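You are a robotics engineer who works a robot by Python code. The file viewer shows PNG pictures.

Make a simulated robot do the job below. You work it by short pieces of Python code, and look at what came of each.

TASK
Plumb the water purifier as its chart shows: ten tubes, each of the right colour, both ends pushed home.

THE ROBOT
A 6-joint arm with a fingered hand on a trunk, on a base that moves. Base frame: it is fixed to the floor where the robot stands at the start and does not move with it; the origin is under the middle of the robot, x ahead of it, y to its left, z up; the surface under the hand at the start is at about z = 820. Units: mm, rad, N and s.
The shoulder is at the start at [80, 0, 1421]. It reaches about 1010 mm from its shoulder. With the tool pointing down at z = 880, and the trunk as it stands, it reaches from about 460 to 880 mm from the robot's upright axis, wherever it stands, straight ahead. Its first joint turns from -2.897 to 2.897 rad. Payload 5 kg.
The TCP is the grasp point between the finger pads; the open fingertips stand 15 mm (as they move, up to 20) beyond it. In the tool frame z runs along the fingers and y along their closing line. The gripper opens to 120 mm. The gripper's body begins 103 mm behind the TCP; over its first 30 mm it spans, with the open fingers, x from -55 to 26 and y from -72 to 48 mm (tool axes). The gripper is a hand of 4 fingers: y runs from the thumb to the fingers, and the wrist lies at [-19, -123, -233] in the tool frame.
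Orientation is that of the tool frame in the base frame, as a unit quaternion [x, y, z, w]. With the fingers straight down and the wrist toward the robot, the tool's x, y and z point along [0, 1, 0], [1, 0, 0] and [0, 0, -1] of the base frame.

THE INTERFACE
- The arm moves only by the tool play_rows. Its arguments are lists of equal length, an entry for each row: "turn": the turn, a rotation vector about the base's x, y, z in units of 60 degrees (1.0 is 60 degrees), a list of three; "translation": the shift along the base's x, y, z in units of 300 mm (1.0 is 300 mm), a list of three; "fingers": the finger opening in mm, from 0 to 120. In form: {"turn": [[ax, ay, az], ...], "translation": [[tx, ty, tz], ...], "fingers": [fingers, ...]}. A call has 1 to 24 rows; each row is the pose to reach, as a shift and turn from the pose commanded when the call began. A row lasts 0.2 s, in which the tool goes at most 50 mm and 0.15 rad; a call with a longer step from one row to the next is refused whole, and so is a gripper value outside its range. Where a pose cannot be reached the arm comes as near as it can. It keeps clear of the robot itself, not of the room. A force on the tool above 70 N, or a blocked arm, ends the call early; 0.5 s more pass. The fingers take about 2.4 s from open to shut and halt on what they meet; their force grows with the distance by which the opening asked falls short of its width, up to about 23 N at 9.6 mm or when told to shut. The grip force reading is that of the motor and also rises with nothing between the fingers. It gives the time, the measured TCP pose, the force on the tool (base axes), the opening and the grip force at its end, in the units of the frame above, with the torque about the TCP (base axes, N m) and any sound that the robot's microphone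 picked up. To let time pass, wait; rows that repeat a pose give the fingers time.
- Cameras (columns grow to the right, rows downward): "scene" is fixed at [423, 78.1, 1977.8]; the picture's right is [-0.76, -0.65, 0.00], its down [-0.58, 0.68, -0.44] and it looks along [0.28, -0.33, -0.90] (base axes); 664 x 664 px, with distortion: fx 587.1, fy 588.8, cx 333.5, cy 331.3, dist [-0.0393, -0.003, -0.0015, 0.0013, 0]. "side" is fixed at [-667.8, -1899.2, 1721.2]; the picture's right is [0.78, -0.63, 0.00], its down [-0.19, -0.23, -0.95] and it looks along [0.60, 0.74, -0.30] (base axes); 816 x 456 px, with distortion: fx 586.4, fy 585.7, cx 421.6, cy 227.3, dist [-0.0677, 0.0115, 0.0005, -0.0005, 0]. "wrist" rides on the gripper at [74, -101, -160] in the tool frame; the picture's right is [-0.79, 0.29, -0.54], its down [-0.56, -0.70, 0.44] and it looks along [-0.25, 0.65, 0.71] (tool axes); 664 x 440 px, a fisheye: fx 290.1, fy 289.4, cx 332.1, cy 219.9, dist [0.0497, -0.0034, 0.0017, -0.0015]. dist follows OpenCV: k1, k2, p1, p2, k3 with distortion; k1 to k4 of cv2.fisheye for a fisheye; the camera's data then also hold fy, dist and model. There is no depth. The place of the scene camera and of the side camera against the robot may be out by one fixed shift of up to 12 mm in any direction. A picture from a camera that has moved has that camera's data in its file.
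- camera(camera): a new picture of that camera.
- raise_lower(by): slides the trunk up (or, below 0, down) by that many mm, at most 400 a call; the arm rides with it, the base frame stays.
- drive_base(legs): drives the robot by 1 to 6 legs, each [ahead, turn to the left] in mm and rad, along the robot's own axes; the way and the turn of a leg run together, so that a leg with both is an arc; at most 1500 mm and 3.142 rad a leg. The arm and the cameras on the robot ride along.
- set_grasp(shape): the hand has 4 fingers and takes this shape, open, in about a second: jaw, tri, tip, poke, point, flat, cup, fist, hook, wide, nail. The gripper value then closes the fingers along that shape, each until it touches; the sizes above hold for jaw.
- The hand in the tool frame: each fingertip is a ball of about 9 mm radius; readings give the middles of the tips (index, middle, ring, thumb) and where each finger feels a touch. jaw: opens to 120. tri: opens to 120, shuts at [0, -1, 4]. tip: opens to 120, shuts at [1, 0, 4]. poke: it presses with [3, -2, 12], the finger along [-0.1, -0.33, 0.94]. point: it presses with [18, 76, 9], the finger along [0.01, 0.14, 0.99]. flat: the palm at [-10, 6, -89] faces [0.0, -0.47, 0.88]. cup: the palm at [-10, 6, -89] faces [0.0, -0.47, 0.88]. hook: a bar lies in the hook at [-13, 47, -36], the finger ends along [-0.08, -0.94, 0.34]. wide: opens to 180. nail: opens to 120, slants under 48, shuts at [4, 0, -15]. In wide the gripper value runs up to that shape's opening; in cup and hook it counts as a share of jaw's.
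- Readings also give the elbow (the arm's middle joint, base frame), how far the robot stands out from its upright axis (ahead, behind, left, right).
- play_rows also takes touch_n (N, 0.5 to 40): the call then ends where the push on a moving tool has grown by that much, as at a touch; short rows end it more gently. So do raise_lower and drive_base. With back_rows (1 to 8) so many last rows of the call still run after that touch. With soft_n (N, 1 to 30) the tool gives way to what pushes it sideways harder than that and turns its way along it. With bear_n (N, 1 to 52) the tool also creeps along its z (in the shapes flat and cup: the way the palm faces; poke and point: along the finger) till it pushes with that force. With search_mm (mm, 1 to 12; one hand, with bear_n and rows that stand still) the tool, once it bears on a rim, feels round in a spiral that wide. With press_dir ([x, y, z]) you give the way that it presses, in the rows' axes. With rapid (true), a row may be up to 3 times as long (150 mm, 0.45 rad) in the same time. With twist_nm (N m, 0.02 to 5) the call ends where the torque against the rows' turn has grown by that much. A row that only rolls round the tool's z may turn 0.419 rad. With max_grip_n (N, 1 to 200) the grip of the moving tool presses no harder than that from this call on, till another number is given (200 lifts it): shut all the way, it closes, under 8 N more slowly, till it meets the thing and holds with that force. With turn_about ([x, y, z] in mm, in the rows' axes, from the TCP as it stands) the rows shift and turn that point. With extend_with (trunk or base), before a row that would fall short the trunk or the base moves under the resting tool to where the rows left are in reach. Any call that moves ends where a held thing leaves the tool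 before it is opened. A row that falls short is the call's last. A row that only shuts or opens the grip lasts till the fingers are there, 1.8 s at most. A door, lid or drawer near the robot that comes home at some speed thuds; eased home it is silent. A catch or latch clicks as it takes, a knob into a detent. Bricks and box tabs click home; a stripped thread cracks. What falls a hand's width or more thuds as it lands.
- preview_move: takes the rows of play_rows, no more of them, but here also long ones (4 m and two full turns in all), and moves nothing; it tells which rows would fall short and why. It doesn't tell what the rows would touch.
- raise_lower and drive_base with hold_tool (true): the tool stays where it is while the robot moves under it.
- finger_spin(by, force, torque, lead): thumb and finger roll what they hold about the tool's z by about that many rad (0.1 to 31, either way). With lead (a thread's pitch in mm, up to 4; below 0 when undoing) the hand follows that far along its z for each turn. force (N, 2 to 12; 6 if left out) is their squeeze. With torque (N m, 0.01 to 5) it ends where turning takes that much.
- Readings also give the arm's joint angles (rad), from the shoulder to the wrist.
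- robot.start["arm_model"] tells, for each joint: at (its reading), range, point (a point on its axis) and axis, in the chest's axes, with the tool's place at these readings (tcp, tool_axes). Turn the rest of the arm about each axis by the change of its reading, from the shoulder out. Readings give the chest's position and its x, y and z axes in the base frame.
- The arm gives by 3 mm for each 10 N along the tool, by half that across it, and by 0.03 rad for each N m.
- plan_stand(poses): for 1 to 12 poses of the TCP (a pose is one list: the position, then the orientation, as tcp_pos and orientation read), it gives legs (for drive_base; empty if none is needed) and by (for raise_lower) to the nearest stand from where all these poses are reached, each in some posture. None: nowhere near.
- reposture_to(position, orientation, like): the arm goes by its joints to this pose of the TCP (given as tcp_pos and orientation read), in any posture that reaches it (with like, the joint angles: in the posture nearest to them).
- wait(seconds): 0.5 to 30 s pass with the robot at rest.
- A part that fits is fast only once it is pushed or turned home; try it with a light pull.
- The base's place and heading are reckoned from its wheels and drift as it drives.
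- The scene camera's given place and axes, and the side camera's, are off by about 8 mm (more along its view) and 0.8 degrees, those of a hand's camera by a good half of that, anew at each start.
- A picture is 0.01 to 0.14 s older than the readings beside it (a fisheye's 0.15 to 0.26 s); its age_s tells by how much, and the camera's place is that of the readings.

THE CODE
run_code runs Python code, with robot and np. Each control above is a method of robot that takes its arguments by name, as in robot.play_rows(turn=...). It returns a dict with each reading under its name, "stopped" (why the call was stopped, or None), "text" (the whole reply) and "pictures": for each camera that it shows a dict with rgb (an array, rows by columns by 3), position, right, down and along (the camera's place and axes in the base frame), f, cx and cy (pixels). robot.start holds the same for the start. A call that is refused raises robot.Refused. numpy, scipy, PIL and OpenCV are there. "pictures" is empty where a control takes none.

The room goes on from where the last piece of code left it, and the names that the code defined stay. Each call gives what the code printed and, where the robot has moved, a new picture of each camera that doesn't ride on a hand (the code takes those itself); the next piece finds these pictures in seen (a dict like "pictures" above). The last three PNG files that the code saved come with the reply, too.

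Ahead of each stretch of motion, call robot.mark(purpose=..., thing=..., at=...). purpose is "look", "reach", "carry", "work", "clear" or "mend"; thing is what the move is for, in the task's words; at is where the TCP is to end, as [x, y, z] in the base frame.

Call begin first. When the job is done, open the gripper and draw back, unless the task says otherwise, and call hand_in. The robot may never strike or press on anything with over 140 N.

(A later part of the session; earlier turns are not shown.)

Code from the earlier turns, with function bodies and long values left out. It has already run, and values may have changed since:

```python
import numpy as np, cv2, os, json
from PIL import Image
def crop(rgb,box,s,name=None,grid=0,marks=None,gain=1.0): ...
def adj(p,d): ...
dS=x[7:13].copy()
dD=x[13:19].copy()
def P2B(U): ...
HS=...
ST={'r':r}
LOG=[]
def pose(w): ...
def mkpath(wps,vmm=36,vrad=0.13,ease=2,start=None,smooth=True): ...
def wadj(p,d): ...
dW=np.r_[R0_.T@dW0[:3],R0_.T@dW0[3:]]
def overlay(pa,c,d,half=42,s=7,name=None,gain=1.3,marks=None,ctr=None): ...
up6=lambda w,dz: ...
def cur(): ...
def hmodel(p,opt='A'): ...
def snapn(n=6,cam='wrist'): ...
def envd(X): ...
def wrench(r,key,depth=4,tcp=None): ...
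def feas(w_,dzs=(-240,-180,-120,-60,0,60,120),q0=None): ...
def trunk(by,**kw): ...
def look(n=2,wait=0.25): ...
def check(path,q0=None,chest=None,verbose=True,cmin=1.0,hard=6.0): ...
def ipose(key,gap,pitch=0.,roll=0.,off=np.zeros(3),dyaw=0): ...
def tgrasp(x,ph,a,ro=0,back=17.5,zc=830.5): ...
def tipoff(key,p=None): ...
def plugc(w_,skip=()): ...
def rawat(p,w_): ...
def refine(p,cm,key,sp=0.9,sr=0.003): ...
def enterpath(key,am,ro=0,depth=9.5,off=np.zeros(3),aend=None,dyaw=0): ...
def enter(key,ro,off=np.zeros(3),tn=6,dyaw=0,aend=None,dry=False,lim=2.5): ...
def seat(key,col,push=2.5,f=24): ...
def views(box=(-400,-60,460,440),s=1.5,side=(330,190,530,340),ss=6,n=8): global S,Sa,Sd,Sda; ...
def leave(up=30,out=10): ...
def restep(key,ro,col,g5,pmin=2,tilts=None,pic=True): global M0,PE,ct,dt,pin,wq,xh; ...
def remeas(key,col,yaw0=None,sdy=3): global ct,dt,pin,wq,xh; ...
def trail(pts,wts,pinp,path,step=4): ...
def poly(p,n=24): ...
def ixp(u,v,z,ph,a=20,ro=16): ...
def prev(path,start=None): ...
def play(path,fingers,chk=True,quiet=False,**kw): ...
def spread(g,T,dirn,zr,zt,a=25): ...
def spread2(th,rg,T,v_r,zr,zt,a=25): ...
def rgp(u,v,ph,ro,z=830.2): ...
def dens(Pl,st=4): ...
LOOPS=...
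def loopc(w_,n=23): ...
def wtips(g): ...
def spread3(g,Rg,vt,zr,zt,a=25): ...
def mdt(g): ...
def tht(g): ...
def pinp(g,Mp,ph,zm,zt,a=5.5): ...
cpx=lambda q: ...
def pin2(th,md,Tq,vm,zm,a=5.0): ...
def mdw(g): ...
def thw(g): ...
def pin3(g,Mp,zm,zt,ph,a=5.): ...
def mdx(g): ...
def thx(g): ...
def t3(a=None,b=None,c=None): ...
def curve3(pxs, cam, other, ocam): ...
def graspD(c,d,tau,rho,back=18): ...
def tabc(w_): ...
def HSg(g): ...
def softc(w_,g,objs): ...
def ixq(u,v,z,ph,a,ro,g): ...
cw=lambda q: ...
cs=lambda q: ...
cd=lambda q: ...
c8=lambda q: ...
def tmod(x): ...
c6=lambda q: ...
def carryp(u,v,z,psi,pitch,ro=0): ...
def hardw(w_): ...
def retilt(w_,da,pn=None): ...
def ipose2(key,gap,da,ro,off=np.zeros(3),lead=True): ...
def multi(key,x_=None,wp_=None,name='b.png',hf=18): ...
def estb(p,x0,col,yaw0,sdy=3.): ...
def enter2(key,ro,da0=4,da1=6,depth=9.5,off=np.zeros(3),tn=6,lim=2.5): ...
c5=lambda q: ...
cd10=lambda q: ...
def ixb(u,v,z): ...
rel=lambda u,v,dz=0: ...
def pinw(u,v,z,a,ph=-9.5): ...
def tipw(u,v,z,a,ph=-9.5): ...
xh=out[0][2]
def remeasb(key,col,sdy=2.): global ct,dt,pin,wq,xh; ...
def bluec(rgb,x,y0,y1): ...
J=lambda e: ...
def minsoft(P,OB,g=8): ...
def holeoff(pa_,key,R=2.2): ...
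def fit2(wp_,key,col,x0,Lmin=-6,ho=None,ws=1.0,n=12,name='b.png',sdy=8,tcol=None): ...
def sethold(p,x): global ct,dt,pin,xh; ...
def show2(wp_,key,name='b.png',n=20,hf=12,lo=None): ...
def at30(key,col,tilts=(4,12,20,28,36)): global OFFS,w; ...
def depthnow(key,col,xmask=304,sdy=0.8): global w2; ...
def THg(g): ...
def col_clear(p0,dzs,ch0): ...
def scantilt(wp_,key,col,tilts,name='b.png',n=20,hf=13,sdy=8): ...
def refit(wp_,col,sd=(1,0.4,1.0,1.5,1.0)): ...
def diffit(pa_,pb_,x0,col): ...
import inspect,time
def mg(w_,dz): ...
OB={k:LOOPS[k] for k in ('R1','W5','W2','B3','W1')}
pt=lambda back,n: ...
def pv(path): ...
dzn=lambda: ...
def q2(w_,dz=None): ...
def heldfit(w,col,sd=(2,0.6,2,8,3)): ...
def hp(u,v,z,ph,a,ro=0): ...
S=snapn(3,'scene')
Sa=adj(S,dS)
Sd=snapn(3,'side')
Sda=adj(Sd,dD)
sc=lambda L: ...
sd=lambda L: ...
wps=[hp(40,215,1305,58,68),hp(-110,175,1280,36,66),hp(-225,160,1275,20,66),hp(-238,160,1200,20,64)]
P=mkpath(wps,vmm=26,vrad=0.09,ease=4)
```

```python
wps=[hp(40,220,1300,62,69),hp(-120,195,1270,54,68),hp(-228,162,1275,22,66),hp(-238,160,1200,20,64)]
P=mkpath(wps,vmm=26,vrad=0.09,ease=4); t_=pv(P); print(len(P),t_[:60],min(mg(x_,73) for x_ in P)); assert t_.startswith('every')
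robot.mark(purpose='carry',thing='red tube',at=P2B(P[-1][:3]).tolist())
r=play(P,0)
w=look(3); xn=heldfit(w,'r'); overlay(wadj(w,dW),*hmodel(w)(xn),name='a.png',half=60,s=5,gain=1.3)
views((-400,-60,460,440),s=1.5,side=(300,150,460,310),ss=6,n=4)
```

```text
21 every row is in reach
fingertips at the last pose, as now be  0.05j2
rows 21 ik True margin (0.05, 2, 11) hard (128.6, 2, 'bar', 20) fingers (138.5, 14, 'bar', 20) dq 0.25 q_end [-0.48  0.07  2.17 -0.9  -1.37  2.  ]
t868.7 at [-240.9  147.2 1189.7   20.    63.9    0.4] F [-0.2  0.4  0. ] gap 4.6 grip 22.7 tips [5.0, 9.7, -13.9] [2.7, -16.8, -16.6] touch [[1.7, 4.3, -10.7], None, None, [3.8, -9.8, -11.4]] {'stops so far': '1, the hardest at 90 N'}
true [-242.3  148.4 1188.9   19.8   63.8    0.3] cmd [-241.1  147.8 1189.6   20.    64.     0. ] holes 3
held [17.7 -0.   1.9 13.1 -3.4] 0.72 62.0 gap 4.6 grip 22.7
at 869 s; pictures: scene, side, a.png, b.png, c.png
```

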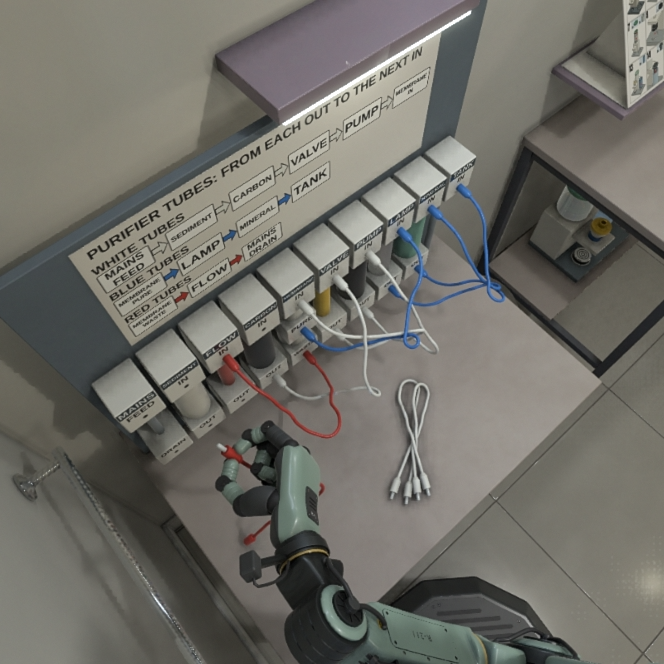

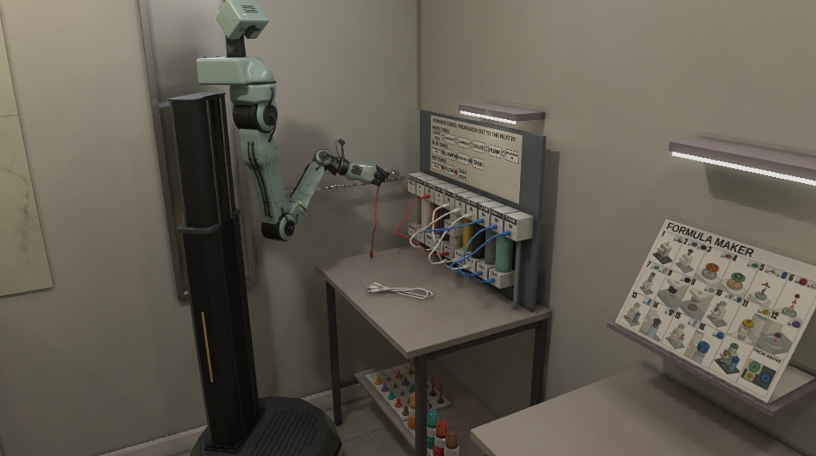

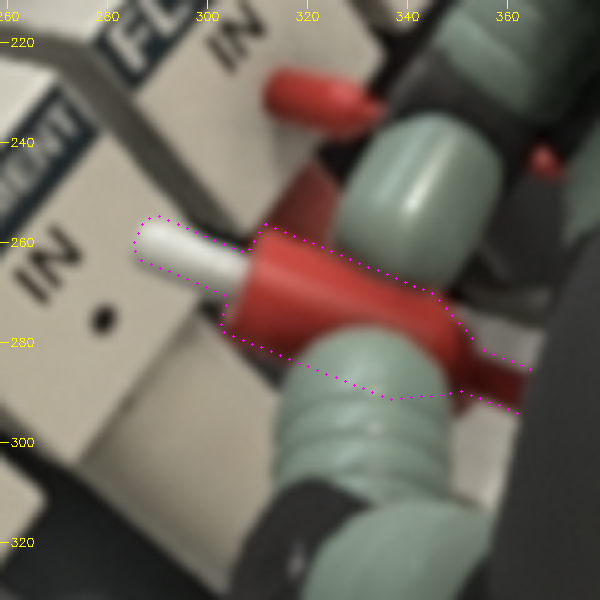

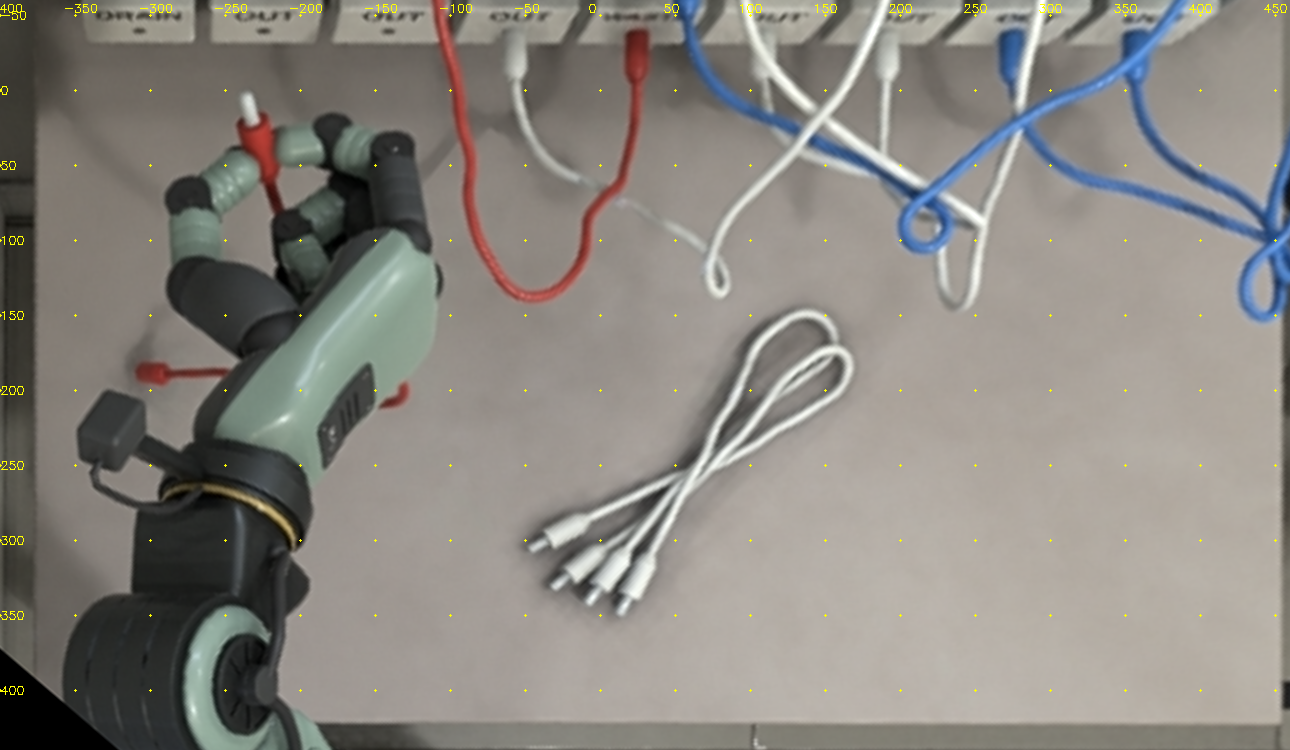

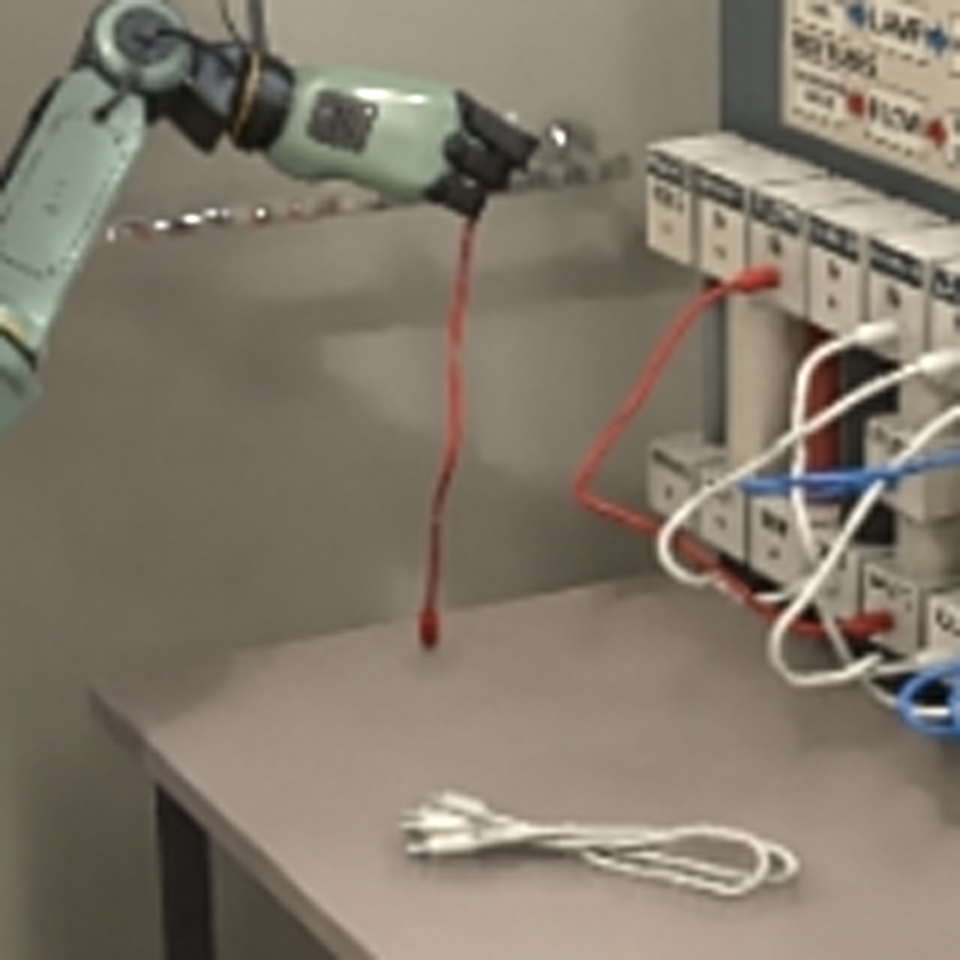

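```python
ST['cmd']=w['true'].copy(); sethold(w,xn)
print([softc(up6(cur(),dz),8,{'R1':LOOPS['R1']}) for dz in (-60,-131)],col_clear(cur(),[0,-40,-80,-131],73))
robot.mark(purpose='carry',thing='red tube',at=P2B(up6(cur(),-131)[:3]).tolist())
r=trunk(-131)
w=look(3); xn=heldfit(w,'r'); overlay(wadj(w,dW),*hmodel(w)(xn),name='a.png',half=60,s=5,gain=1.3)
views((-400,-60,460,440),s=1.5,side=(300,170,460,310),ss=6,n=4)
```

```text
['R1:100(16) tab 284 hard 92', 'R1:66(15) tab 213 hard 72'] (72, np.float64(0.39))
t871.5 at [-241.2  146.5 1059.6   20.    63.9    0.4] F [ 0.2 -0.2  0.3] gap 4.6 grip 23.1 tips [5.2, 10.6, -13.8] [2.7, -16.8, -16.6] touch [[2.6, 4.2, -9.6], None, None, [4.2, -10.0, -11.6]] {'stops so far': '1, the hardest at 90 N'}
true [-242.3  148.4 1060.8   19.8   63.7    0.4] cmd [-242.3  148.4 1057.9   19.8   63.8    0.3] holes 5
held [17.3 -0.   2.6 17.9 -3.6] 0.73 63.0 gap 4.6 grip 23.1
at 872 s; pictures: scene, side, a.png, b.png, c.png
```

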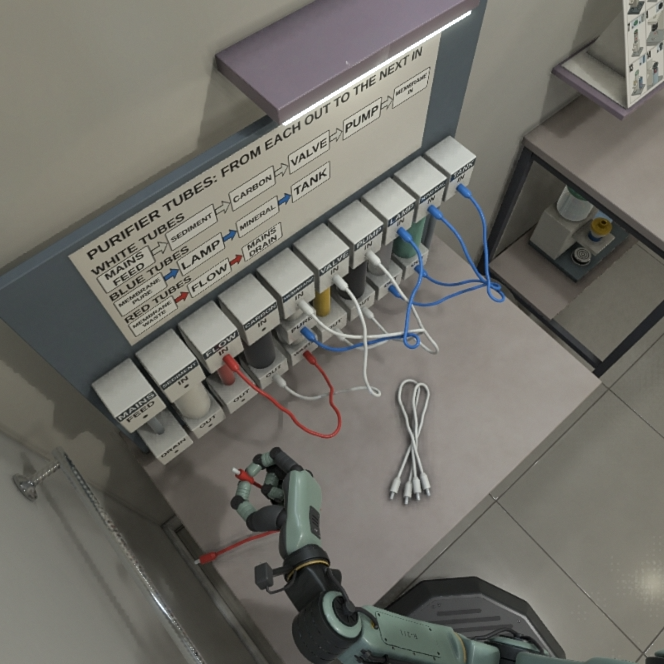

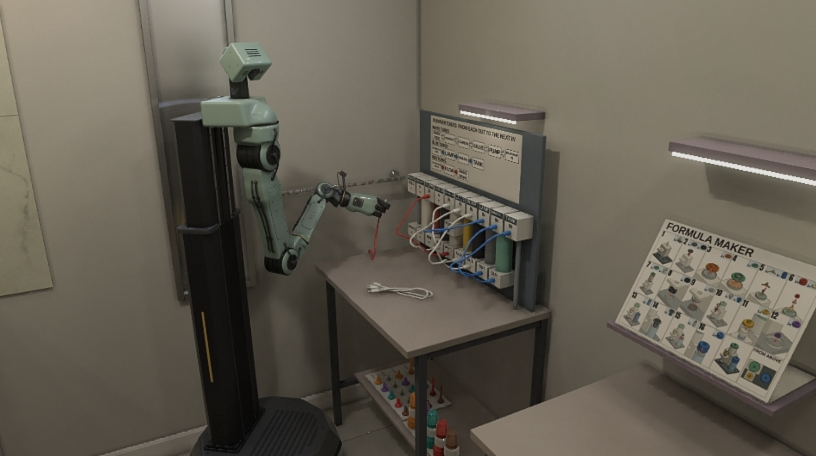

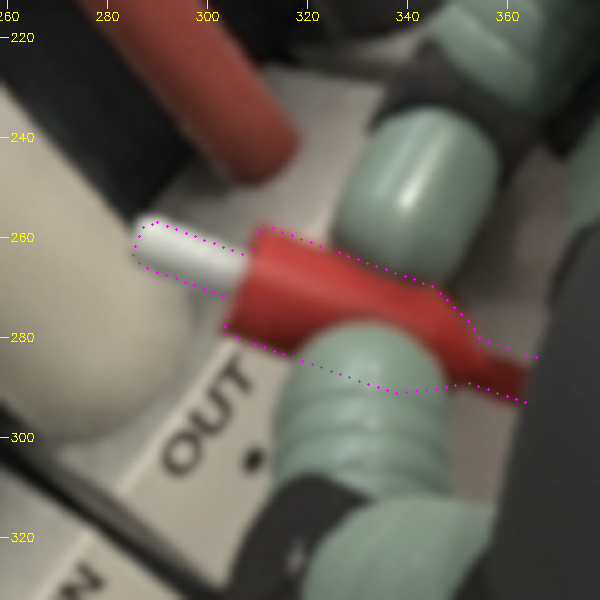

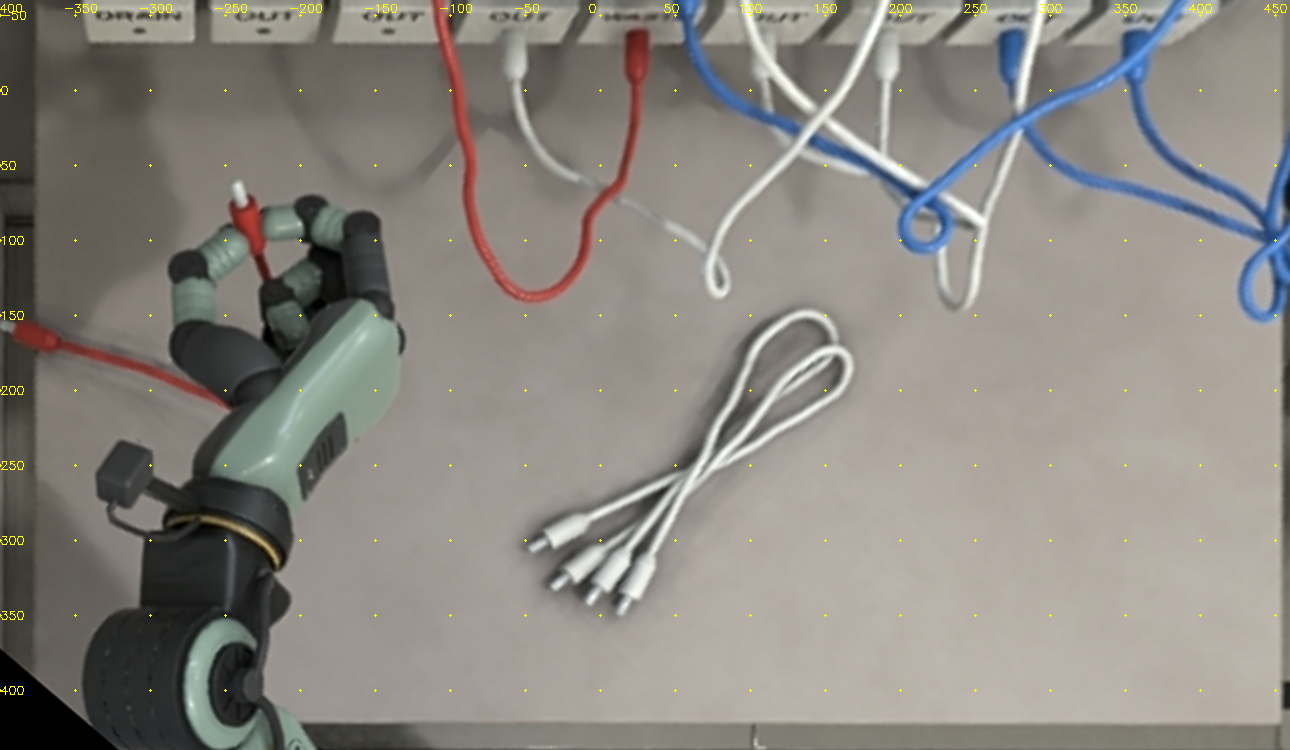

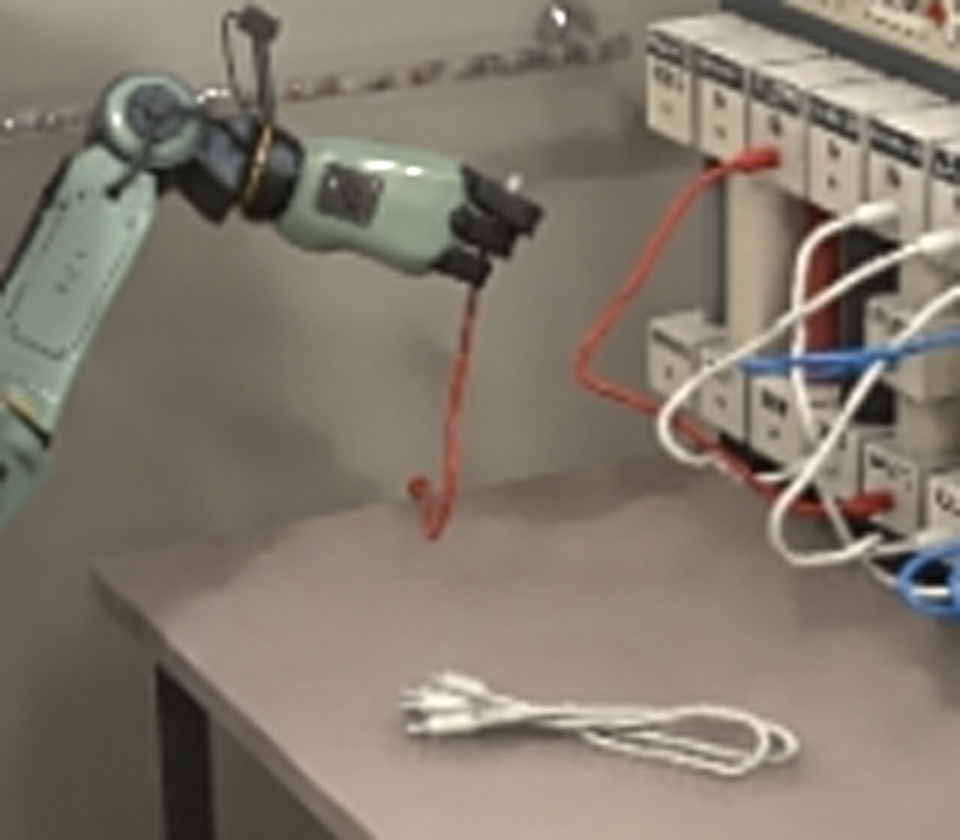

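```python
ST['cmd']=w['true'].copy(); sethold(w,xn); print(dzn())
wps=[hp(-205,210,1035,24,58),hp(-160,232,970,28,50),hp(-150,215,915,28,46)]
P=mkpath(wps,vmm=22,vrad=0.09,ease=2); t_=pv(P); print(len(P),t_[:160])
for w_ in P: print(w_.round(0),softc(w_,8,{'R1':LOOPS['R1']}),mg(w_,dzn()),round(q2(w_),2))
```

```text
-55.100000000000094
12 every row is in reach
fingertips at the last pose, as now bent (base frame): [[582.0, -76.0, 914.0], [530.0, -82.0, 940.0], [509.0, -87.0, 930.0], [570.0, -52.0
[-239.  153. 1057.   20.   63.    0.] R1:66(15) tab 213 hard 77  0.38j2 0.07
[-232.  163. 1050.   21.   62.    0.] R1:65(15) tab 207 hard 86  0.35j2 0.03
[-222.  176. 1038.   22.   60.    0.] R1:62(16) tab 197 hard 100  0.31j2 -0.02
[-212.  189. 1025.   23.   58.    0.] R1:56(16) tab 186 hard 115  0.28j2 -0.06
[-201.  200. 1011.   25.   57.    0.] R1:50(16) tab 174 hard 129  0.26j2 -0.11
[-190.  209.  996.   26.   55.    0.] R1:44(16) tab 160 hard 144  0.25j2 -0.15
[-179.  214.  979.   27.   53.    0.] R1:36(15) tab 145 hard 157  0.26j2 -0.18
[-170.  216.  960.   27.   51.    0.] R1:31(15) tab 129 hard 147  0.28j2 -0.21
[-163.  215.  941.   28.   49.    0.] R1:31(15) tab 111 hard 131  0.31j2 -0.22
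[-157.  212.  921.   28.   47.    0.] R1:36(15) tab 93 hard 114  0.35j2 -0.22
[-154.  209.  908.   28.   46.    0.] R1:43(15) tab 81 hard 102  0.39j2 -0.21
[-153.  207.  901.   28.   46.    0.] R1:47(15) tab 74 hard 96  0.40j2 -0.21
at 872 s; pictures: scene, side
```

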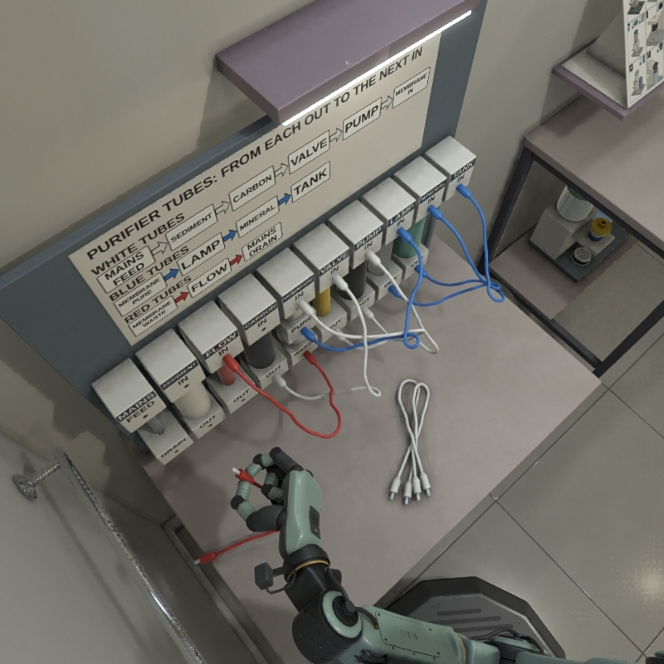

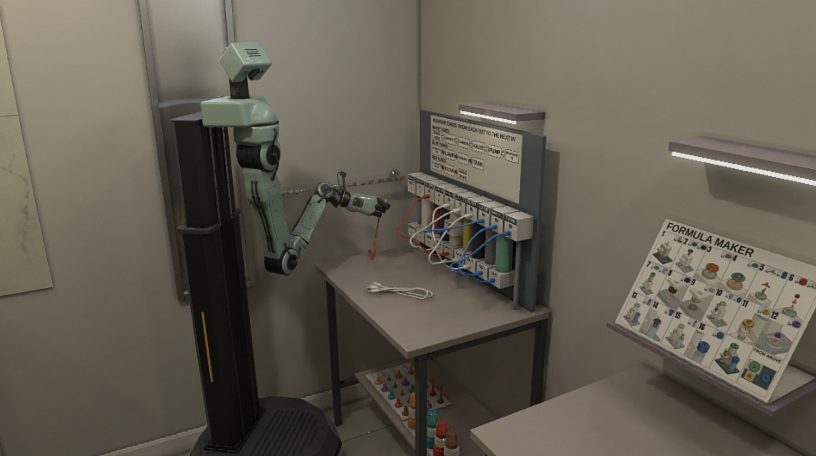

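```python
wps=[hp(-200,205,1035,24,58),hp(-160,222,960,28,50),hp(-165,175,912,24,44)]
P=mkpath(wps,vmm=22,vrad=0.09,ease=2); t_=pv(P); print(len(P),t_[:60],minsoft(P,{'R1':LOOPS['R1']})); assert t_.startswith('every')
robot.mark(purpose='carry',thing='red tube',at=P2B(P[-1][:3]).tolist())
r=play(P,0)
w=look(3); xn=heldfit(w,'r'); overlay(wadj(w,dW),*hmodel(w)(xn),name='a.png',half=60,s=5,gain=1.3)
views((-400,-60,460,440),s=1.5,side=(300,190,460,310),ss=7,n=4)
```

```text
12 every row is in reach
fingertips at the last pose, as now be 18
rows 12 ik True margin (0.27, 2, 5) hard (78.0, 2, 'bar', 0) fingers (74.1, 20, 'table', 11) dq 0.07 q_end [-0.27 -0.08  2.04 -0.68 -1.27  1.8 ]
t874.3 at [-166.3  167.7  897.6   24.    43.9   -0. ] F [ 0.2 -0.2 -1.3] gap 4.6 grip 22.5 tips [5.2, 10.6, -13.8] [2.7, -16.8, -16.6] touch [[3.1, 4.9, -10.5], None, None, [3.8, -10.7, -12.4]] {'stops so far': '1, the hardest at 90 N'}
true [-167.1  169.1  896.6   23.9   44.1   -0.1] cmd [-167.2  167.   898.    24.    44.     0. ] holes 3
held [17.6 -0.   3.6 17.  -1.9] 0.55 75.0 gap 4.6 grip 22.5
at 874 s; pictures: scene, side, a.png, b.png, c.png
```

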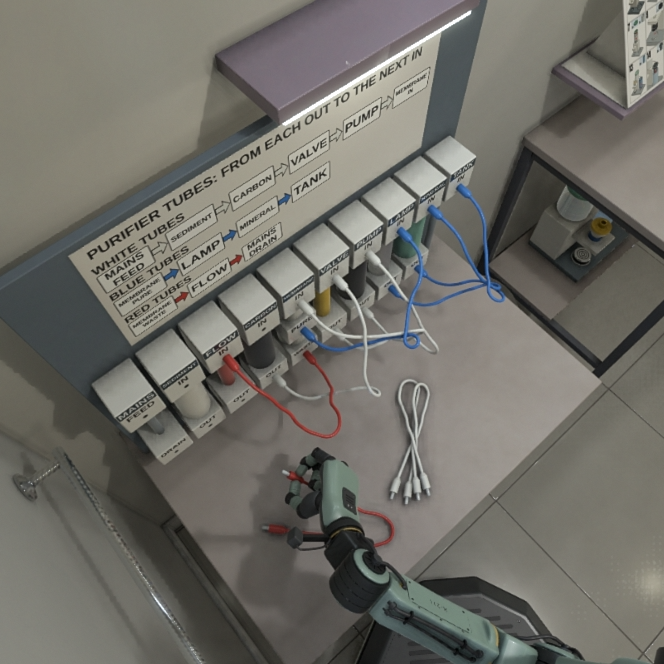

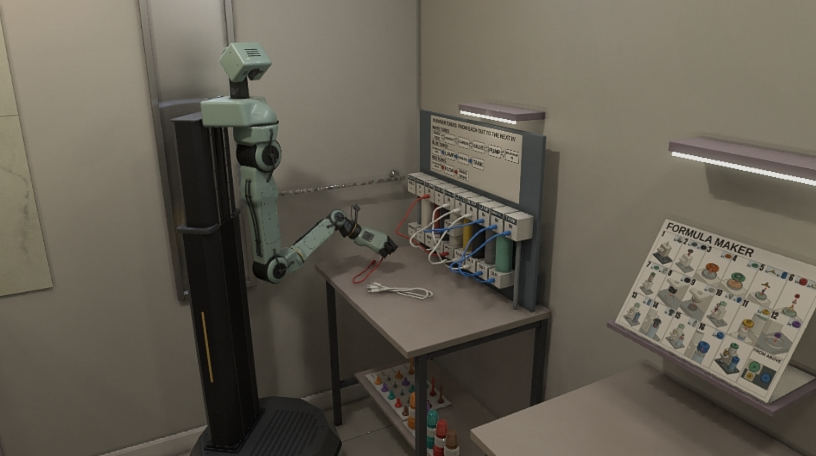

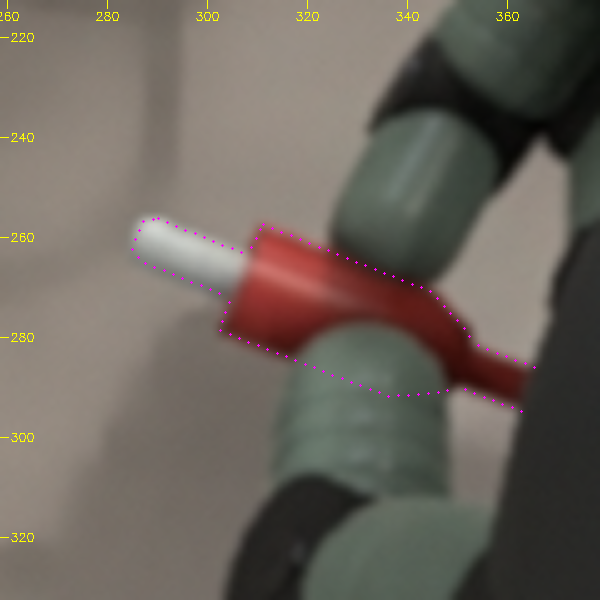

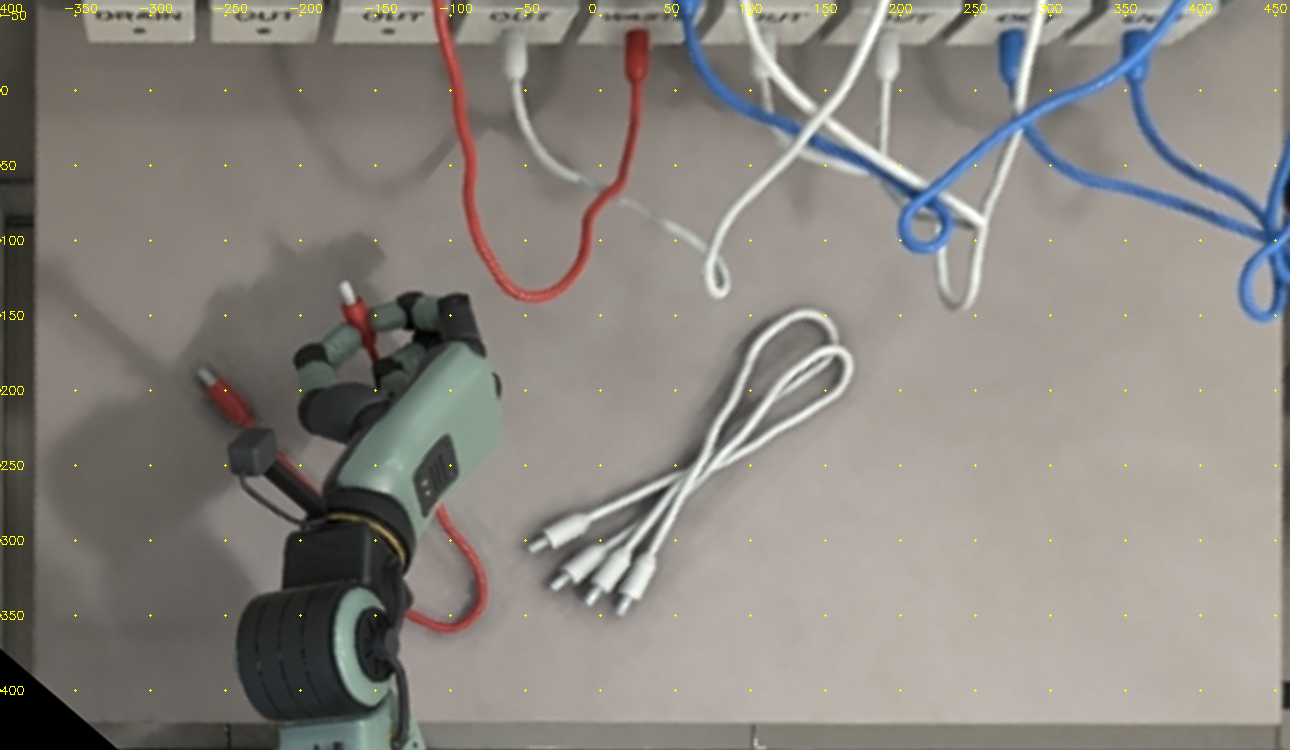

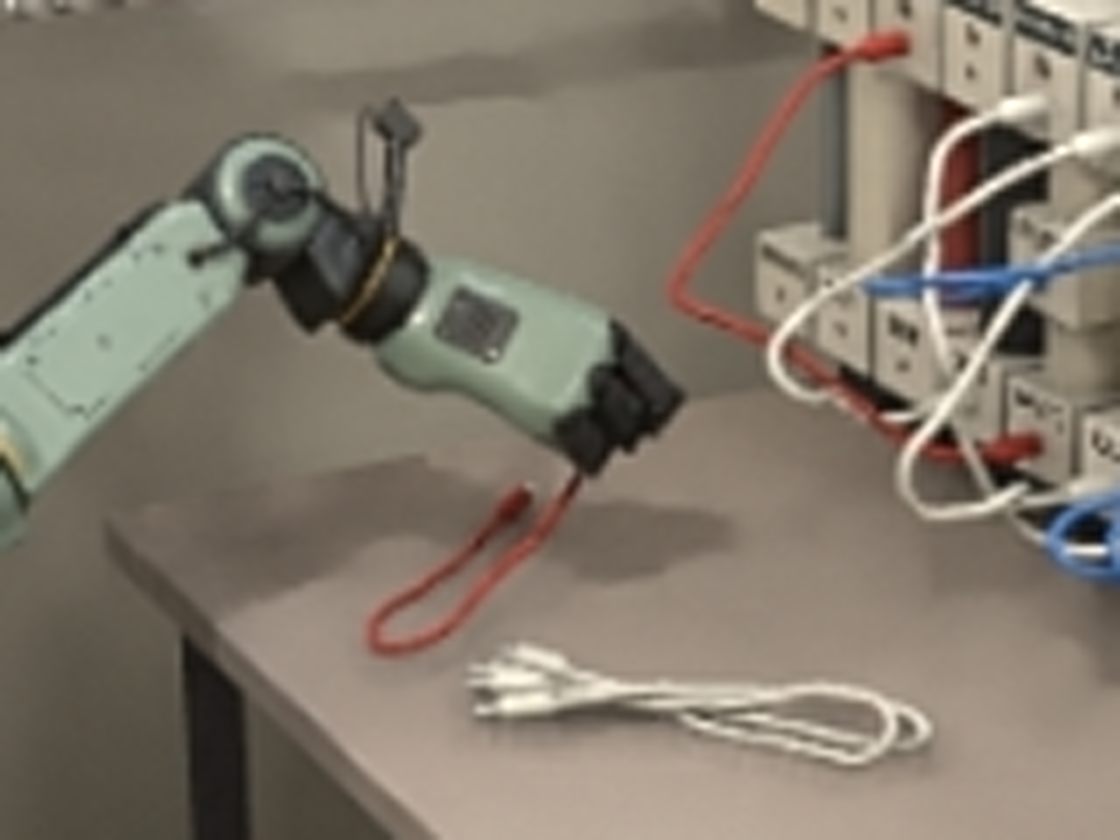

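```python
ST['cmd']=w['true'].copy(); sethold(w,xn); key='FLOW_B'
OB2={k:LOOPS[k] for k in ('R1','W5')}
for RO in (-5,-15,-25,-35):
    for gp,pt_ in ((28,8),(0,3),(-9.5,0),(-13.8,0)):
        w_=ipose(key,gp,pt_,RO); print(RO,gp,w_.round(0),softc(w_,6,OB2),mg(w_,dzn()))
```

```text
-5 28 [-147.   49.  894.   -3.   25.   -5.] R1:26(11) W5:26(16) tab 74 hard 44  0.28j4
-5 0 [-147.   22.  896.   -2.   20.   -5.] R1:38(8) W5:24(16) tab 77 hard 8  0.28j4
-5 -9.5 [-147.   13.  898.   -2.   17.   -5.] R1:44(8) W5:24(16) tab 79 hard 4  0.27j4
-5 -13.8 [-147.    9.  898.   -2.   17.   -5.] R1:47(8) W5:23(16) tab 79 hard 4  0.28j4
-15 28 [-145.   49.  895.   -4.   26.  -15.] R1:29(11) W5:31(16) tab 67 hard 53  0.28j4
-15 0 [-145.   22.  897.   -3.   21.  -15.] R1:40(11) W5:28(16) tab 70 hard 23  0.28j4
-15 -9.5 [-145.   13.  899.   -2.   18.  -15.] R1:46(11) W5:28(16) tab 72 hard 7  0.28j4
-15 -13.8 [-145.    9.  899.   -2.   18.  -15.] R1:49(11) W5:27(16) tab 72 hard 3  0.29j4
-25 28 [-143.   49.  896.   -6.   27.  -24.] R1:36(11) W5:36(16) tab 61 hard 59  0.26j4
-25 0 [-143.   22.  898.   -4.   21.  -25.] R1:44(11) W5:34(16) tab 64 hard 22  0.28j4
-25 -9.5 [-143.   13.  900.   -2.   18.  -25.] R1:50(11) W5:34(16) tab 65 hard 7  0.29j4
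-25 -13.8 [-143.    9.  900.   -2.   18.  -25.] R1:53(11) W5:33(16) tab 65 hard 3  0.30j4
-35 28 [-141.   49.  897.   -8.   28.  -34.] R1:45(11) W5:43(16) tab 54 hard 52  0.24j4
-35 0 [-141.   22.  900.   -5.   22.  -35.] R1:52(11) W5:41(16) tab 57 hard 27  0.28j4
-35 -9.5 [-141.   13.  902.   -2.   18.  -35.] R1:57(11) W5:41(16) tab 59 hard 17   --  
-35 -13.8 [-141.    9.  902.   -2.   18.  -35.] R1:60(11) W5:40(16) tab 59 hard 14   --
at 874 s; pictures: none, as the robot has not moved
```

```python
for RO in (-28,-31): 
    w_=ipose(key,-13.8,0,RO); print(RO,softc(w_,6,OB2),mg(w_,dzn()),pv([w_])[:60])
RO=-28
A=ipose(key,28,13,RO)
P=mkpath([[(cur()[0]+A[0])/2-3,110,897,8,39,-14],A],vmm=20,vrad=0.09); t_=pv(P); print(len(P),t_[:60],minsoft(P,OB2)); assert t_.startswith('every')
robot.mark(purpose='carry',thing='red tube',at=P2B(P[-1][:3]).tolist())
r=play(P,0)
at30(key,'r')
```

```text
-28 R1:55(11) W5:35(16) tab 63 hard 6  0.31j4 every row is in reach
fingertips at the last pose, as now be
-31 R1:57(11) W5:37(16) tab 61 hard 9  0.31j4 every row is in reach
fingertips at the last pose, as now be
11 every row is in reach
fingertips at the last pose, as now be 12
rows 11 ik True margin (0.28, 4, 10) hard (67.0, 0, 'front', 10) fingers (46.2, 14, 'front', 10) dq 0.17 q_end [-0.35  0.59  0.96 -1.23 -1.73  2.19]
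t877.0 at [-141.7   45.4  894.    -8.6   32.4  -26.8] F [0.4 0.  0.3] gap 4.6 grip 23.4 tips [5.2, 10.6, -13.8] [2.7, -16.8, -16.6] touch [[2.8, 3.7, -10.3], None, None, [4.4, -10.1, -11.8]] {'stops so far': '1, the hardest at 90 N'}
true [-141.1   47.7  892.6   -8.4   32.   -27. ] cmd [-142.4   48.   893.8   -9.    32.6  -26.7] holes 2
held [16.2  0.4  4.7 10.9 -5. ] yaws [np.float64(-5.0), np.float64(-5.4), np.float64(-4.5)] 0.64 65.0 tl 5.2 gap 4.6 grip 23.4
(array([-1. , 28.8, -0.5]), np.float64(-5.9), np.float64(16.0)) ['SED_B', 'FLOW_B']
hole off [ 0.02 -0.04]
at 877 s; pictures: scene, side, a.png, b.png
```

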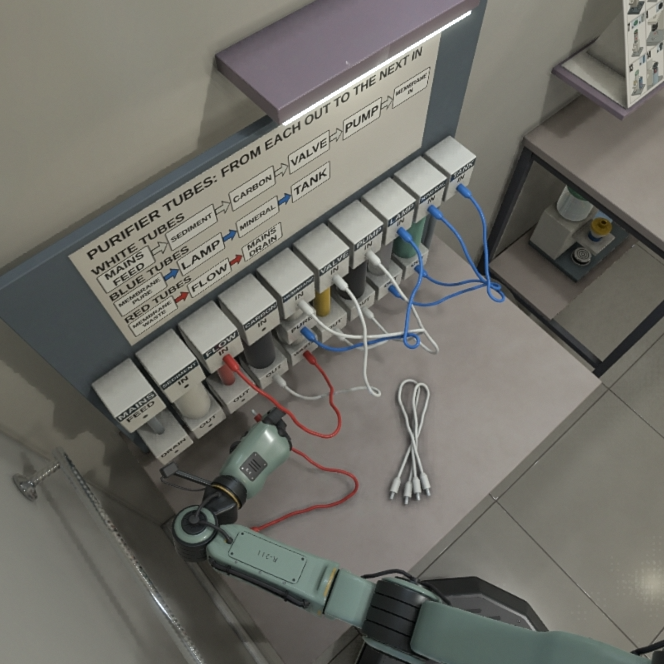

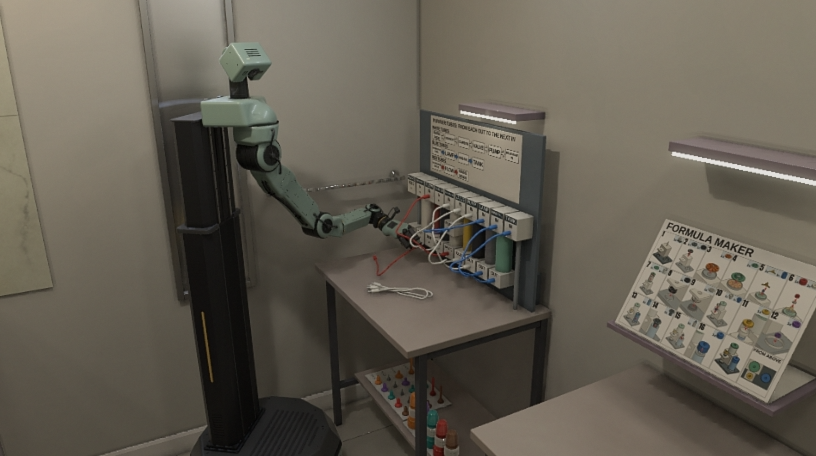

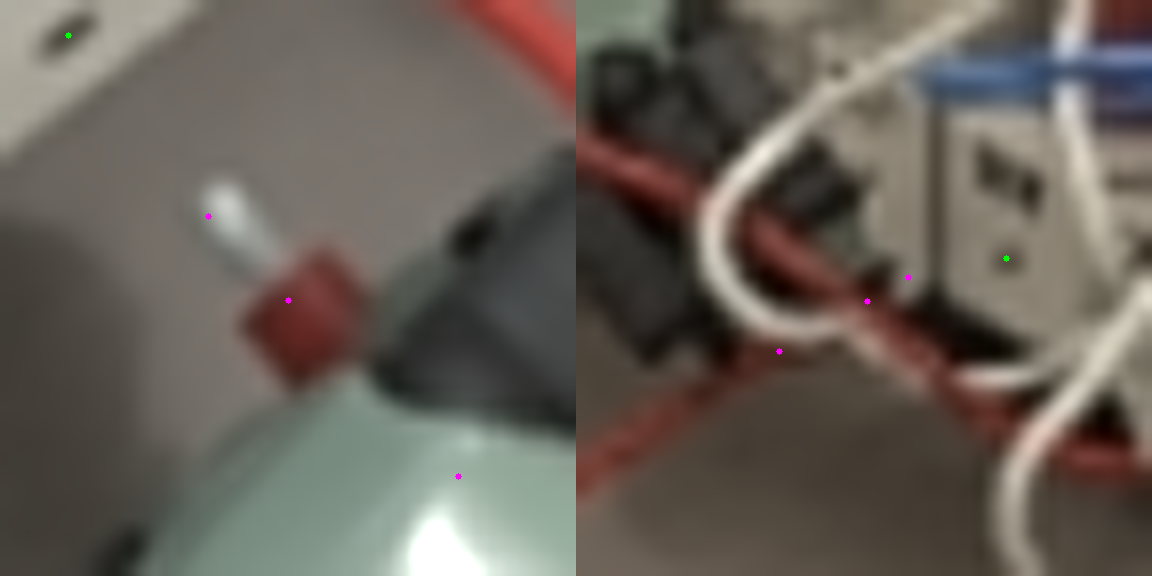

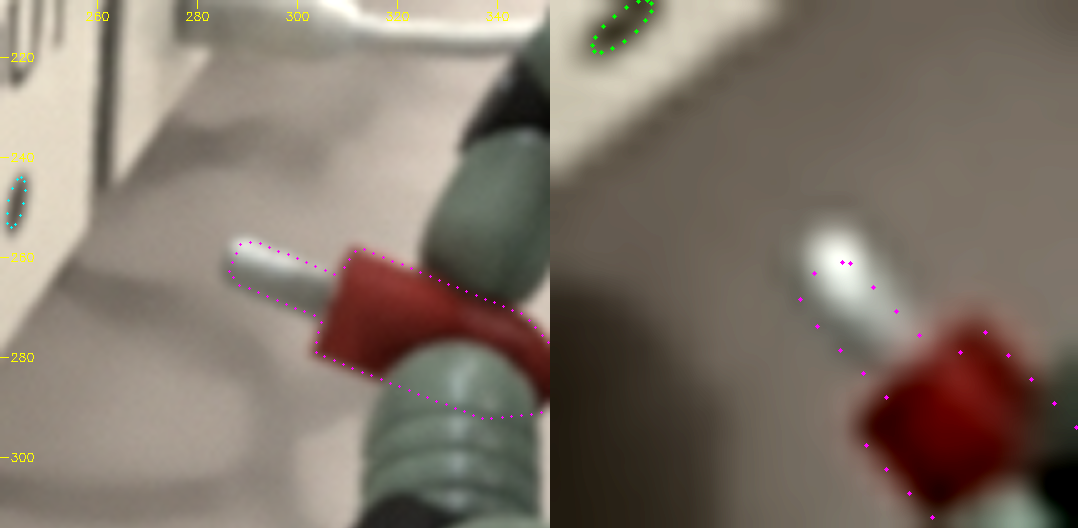

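```python
x=fit2(w,key,'r',np.array([17.5,0.2,3.5,16,-3.]),Lmin=-8)
x=fit2(w,key,'r',x,Lmin=-8,n=20)
```

```text
joint [17.3  0.3  4.5 17.3 -1.4] hole off [ 0.02 -0.04] [(0.58, 69), (0.43, 14)]
joint [17.2  0.4  4.6 17.1 -1.5] hole off [ 0.02 -0.04] [(0.58, 69), (0.44, 14)]
at 877 s; pictures: b.png
```

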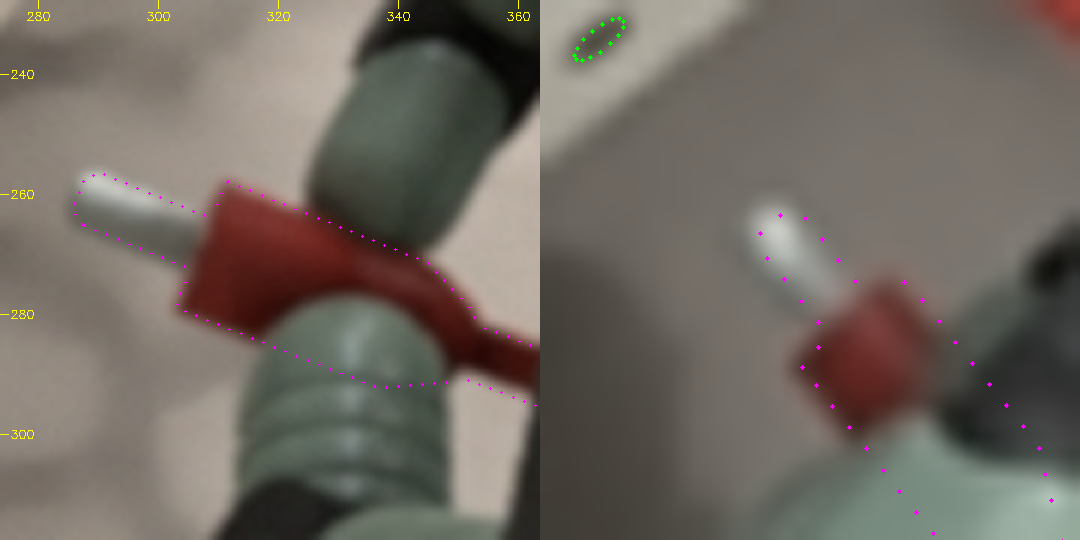

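```python
sethold(w,x); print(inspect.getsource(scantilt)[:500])
out=scantilt(w,key,'r',tilts=(9,12,15,18,21))
```

```text
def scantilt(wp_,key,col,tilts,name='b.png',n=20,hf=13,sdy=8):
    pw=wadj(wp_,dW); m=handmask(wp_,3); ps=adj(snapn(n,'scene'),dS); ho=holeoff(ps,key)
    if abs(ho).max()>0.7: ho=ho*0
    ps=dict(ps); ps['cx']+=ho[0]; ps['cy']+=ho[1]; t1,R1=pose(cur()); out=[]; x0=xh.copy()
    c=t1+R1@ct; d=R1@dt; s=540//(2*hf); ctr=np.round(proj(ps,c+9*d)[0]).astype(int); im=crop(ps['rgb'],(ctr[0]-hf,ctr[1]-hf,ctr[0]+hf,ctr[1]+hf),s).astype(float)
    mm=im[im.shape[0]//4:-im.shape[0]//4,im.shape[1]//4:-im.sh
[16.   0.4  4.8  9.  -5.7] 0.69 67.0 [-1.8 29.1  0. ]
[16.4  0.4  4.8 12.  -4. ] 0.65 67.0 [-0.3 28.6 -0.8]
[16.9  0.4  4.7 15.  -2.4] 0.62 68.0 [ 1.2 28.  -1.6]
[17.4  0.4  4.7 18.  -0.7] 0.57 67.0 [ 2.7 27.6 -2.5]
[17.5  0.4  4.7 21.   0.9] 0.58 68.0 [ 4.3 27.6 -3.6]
at 877 s; pictures: b.png
```

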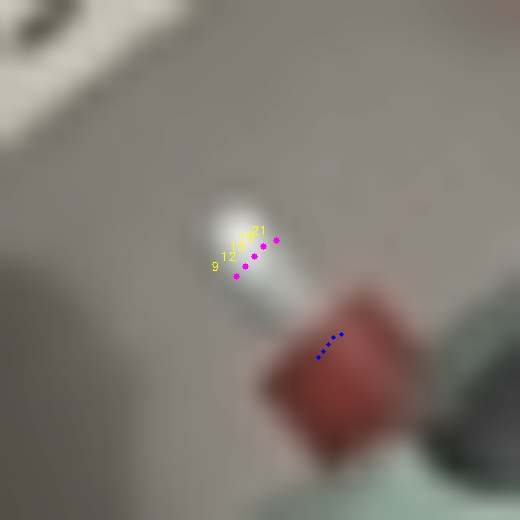

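```python
x=np.array([17.1,0.4,4.7,15.5,-2.2]); sethold(w,x); print(tipoff(key))
def hardi(w_):
    p,R=pose(w_); X=p+HS[:12,:3]@R.T; D=envd(X)-HS[:12,3:]; i=np.unravel_index(D.argmin(),D.shape); return round(D.min(),1),i
for RO in (-27,-31,-34):
    for da in (0,3,6):
        w_=retilt(ipose(key,-13.8,0,RO),da); print(RO,da,w_.round(0),hardi(w_),mg(w_,dzn()))
print(check([retilt(ipose(key,-13.8,0,-31),3)]))
```

```text
(array([ 1.4, 27.8, -1.8]), np.float64(-1.4), np.float64(13.4))
-27 0 [-143.    9.  901.   -3.   17.  -27.] (np.float64(0.9), (np.int64(0), np.int64(1)))  0.30j4
-27 3 [-143.    8.  901.   -3.   20.  -27.] (np.float64(8.7), (np.int64(0), np.int64(1)))  0.31j4
-27 6 [-143.    8.  901.   -3.   23.  -27.] (np.float64(17.0), (np.int64(0), np.int64(1)))  0.33j4
-31 0 [-143.    9.  902.   -3.   17.  -31.] (np.float64(6.0), (np.int64(0), np.int64(1)))  0.25j2
-31 3 [-143.    8.  902.   -3.   20.  -31.] (np.float64(12.9), (np.int64(0), np.int64(1)))  0.32j4
-31 6 [-143.    8.  902.   -3.   23.  -31.] (np.float64(20.5), (np.int64(0), np.int64(1)))  0.33j4
-34 0 [-142.    9.  902.   -3.   17.  -34.] (np.float64(9.8), (np.int64(0), np.int64(1)))   --  
-34 3 [-142.    8.  902.   -3.   20.  -34.] (np.float64(16.1), (np.int64(0), np.int64(1)))  0.26j2
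-34 6 [-142.    8.  902.   -3.   23.  -34.] (np.float64(23.3), (np.int64(0), np.int64(1)))  0.33j4
rows 1 ik True margin (0.31, 4, 0) hard (12.9, 0, 'front', 0) fingers (8.0, 14, 'front', 0) dq 0.45 q_end [-0.32  0.86  0.51 -1.19 -1.69  2.15]
(np.True_, array([-0.32,  0.86,  0.51, -1.19, -1.69,  2.15]))
at 877 s; pictures: none, as the robot has not moved
```

```python
RO=-29; A=ipose2(key,9,3,RO)
P=mkpath([A],vmm=8,vrad=0.06,ease=1); print(len(P),pv(P)[:40])
robot.mark(purpose='carry',thing='red tube',at=P2B(A[:3]).tolist())
r=play(P,0,chk=False); M0=np.mean([wrench(l,key)[1] for l in LOG[-2:]],0)
time.sleep(0.25); wq=snapn(3); ST['cmd']=refine(wq,cur(),key)
k=xh.copy(); refit(wq,'r',sd=(0.7,0.3,0.7,0.8,0.8)); show2(wq,key)
```

```text
5 every row is in reach
fingertips at the 
t878.5 at [-143.    29.7  901.3   -3.1   20.8  -28.5] F [-0.6  0.6 -0.8] gap 4.5 grip 23.4 tips [5.2, 10.6, -13.8] [2.7, -16.8, -16.6] touch [[2.4, 3.9, -9.6], None, None, [4.2, -9.9, -12.3]] {'stops so far': '1, the hardest at 90 N'}
refined [-141.5   31.3  899.2   -2.8   20.   -28.7] chain [-142.1   31.2  899.6   -2.7   19.7  -28.8] holes ['SED_B', 'FLOW_B']
held [17.1  0.5  4.7 15.5 -2.1] 0.69 65.0 gap 4.5 grip 23.4
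(array([ 0.9,  9.1, -0.5]), np.float64(-1.4), np.float64(3.0))
hole off [0.06 0.33]
at 878 s; pictures: scene, side, b.png
```

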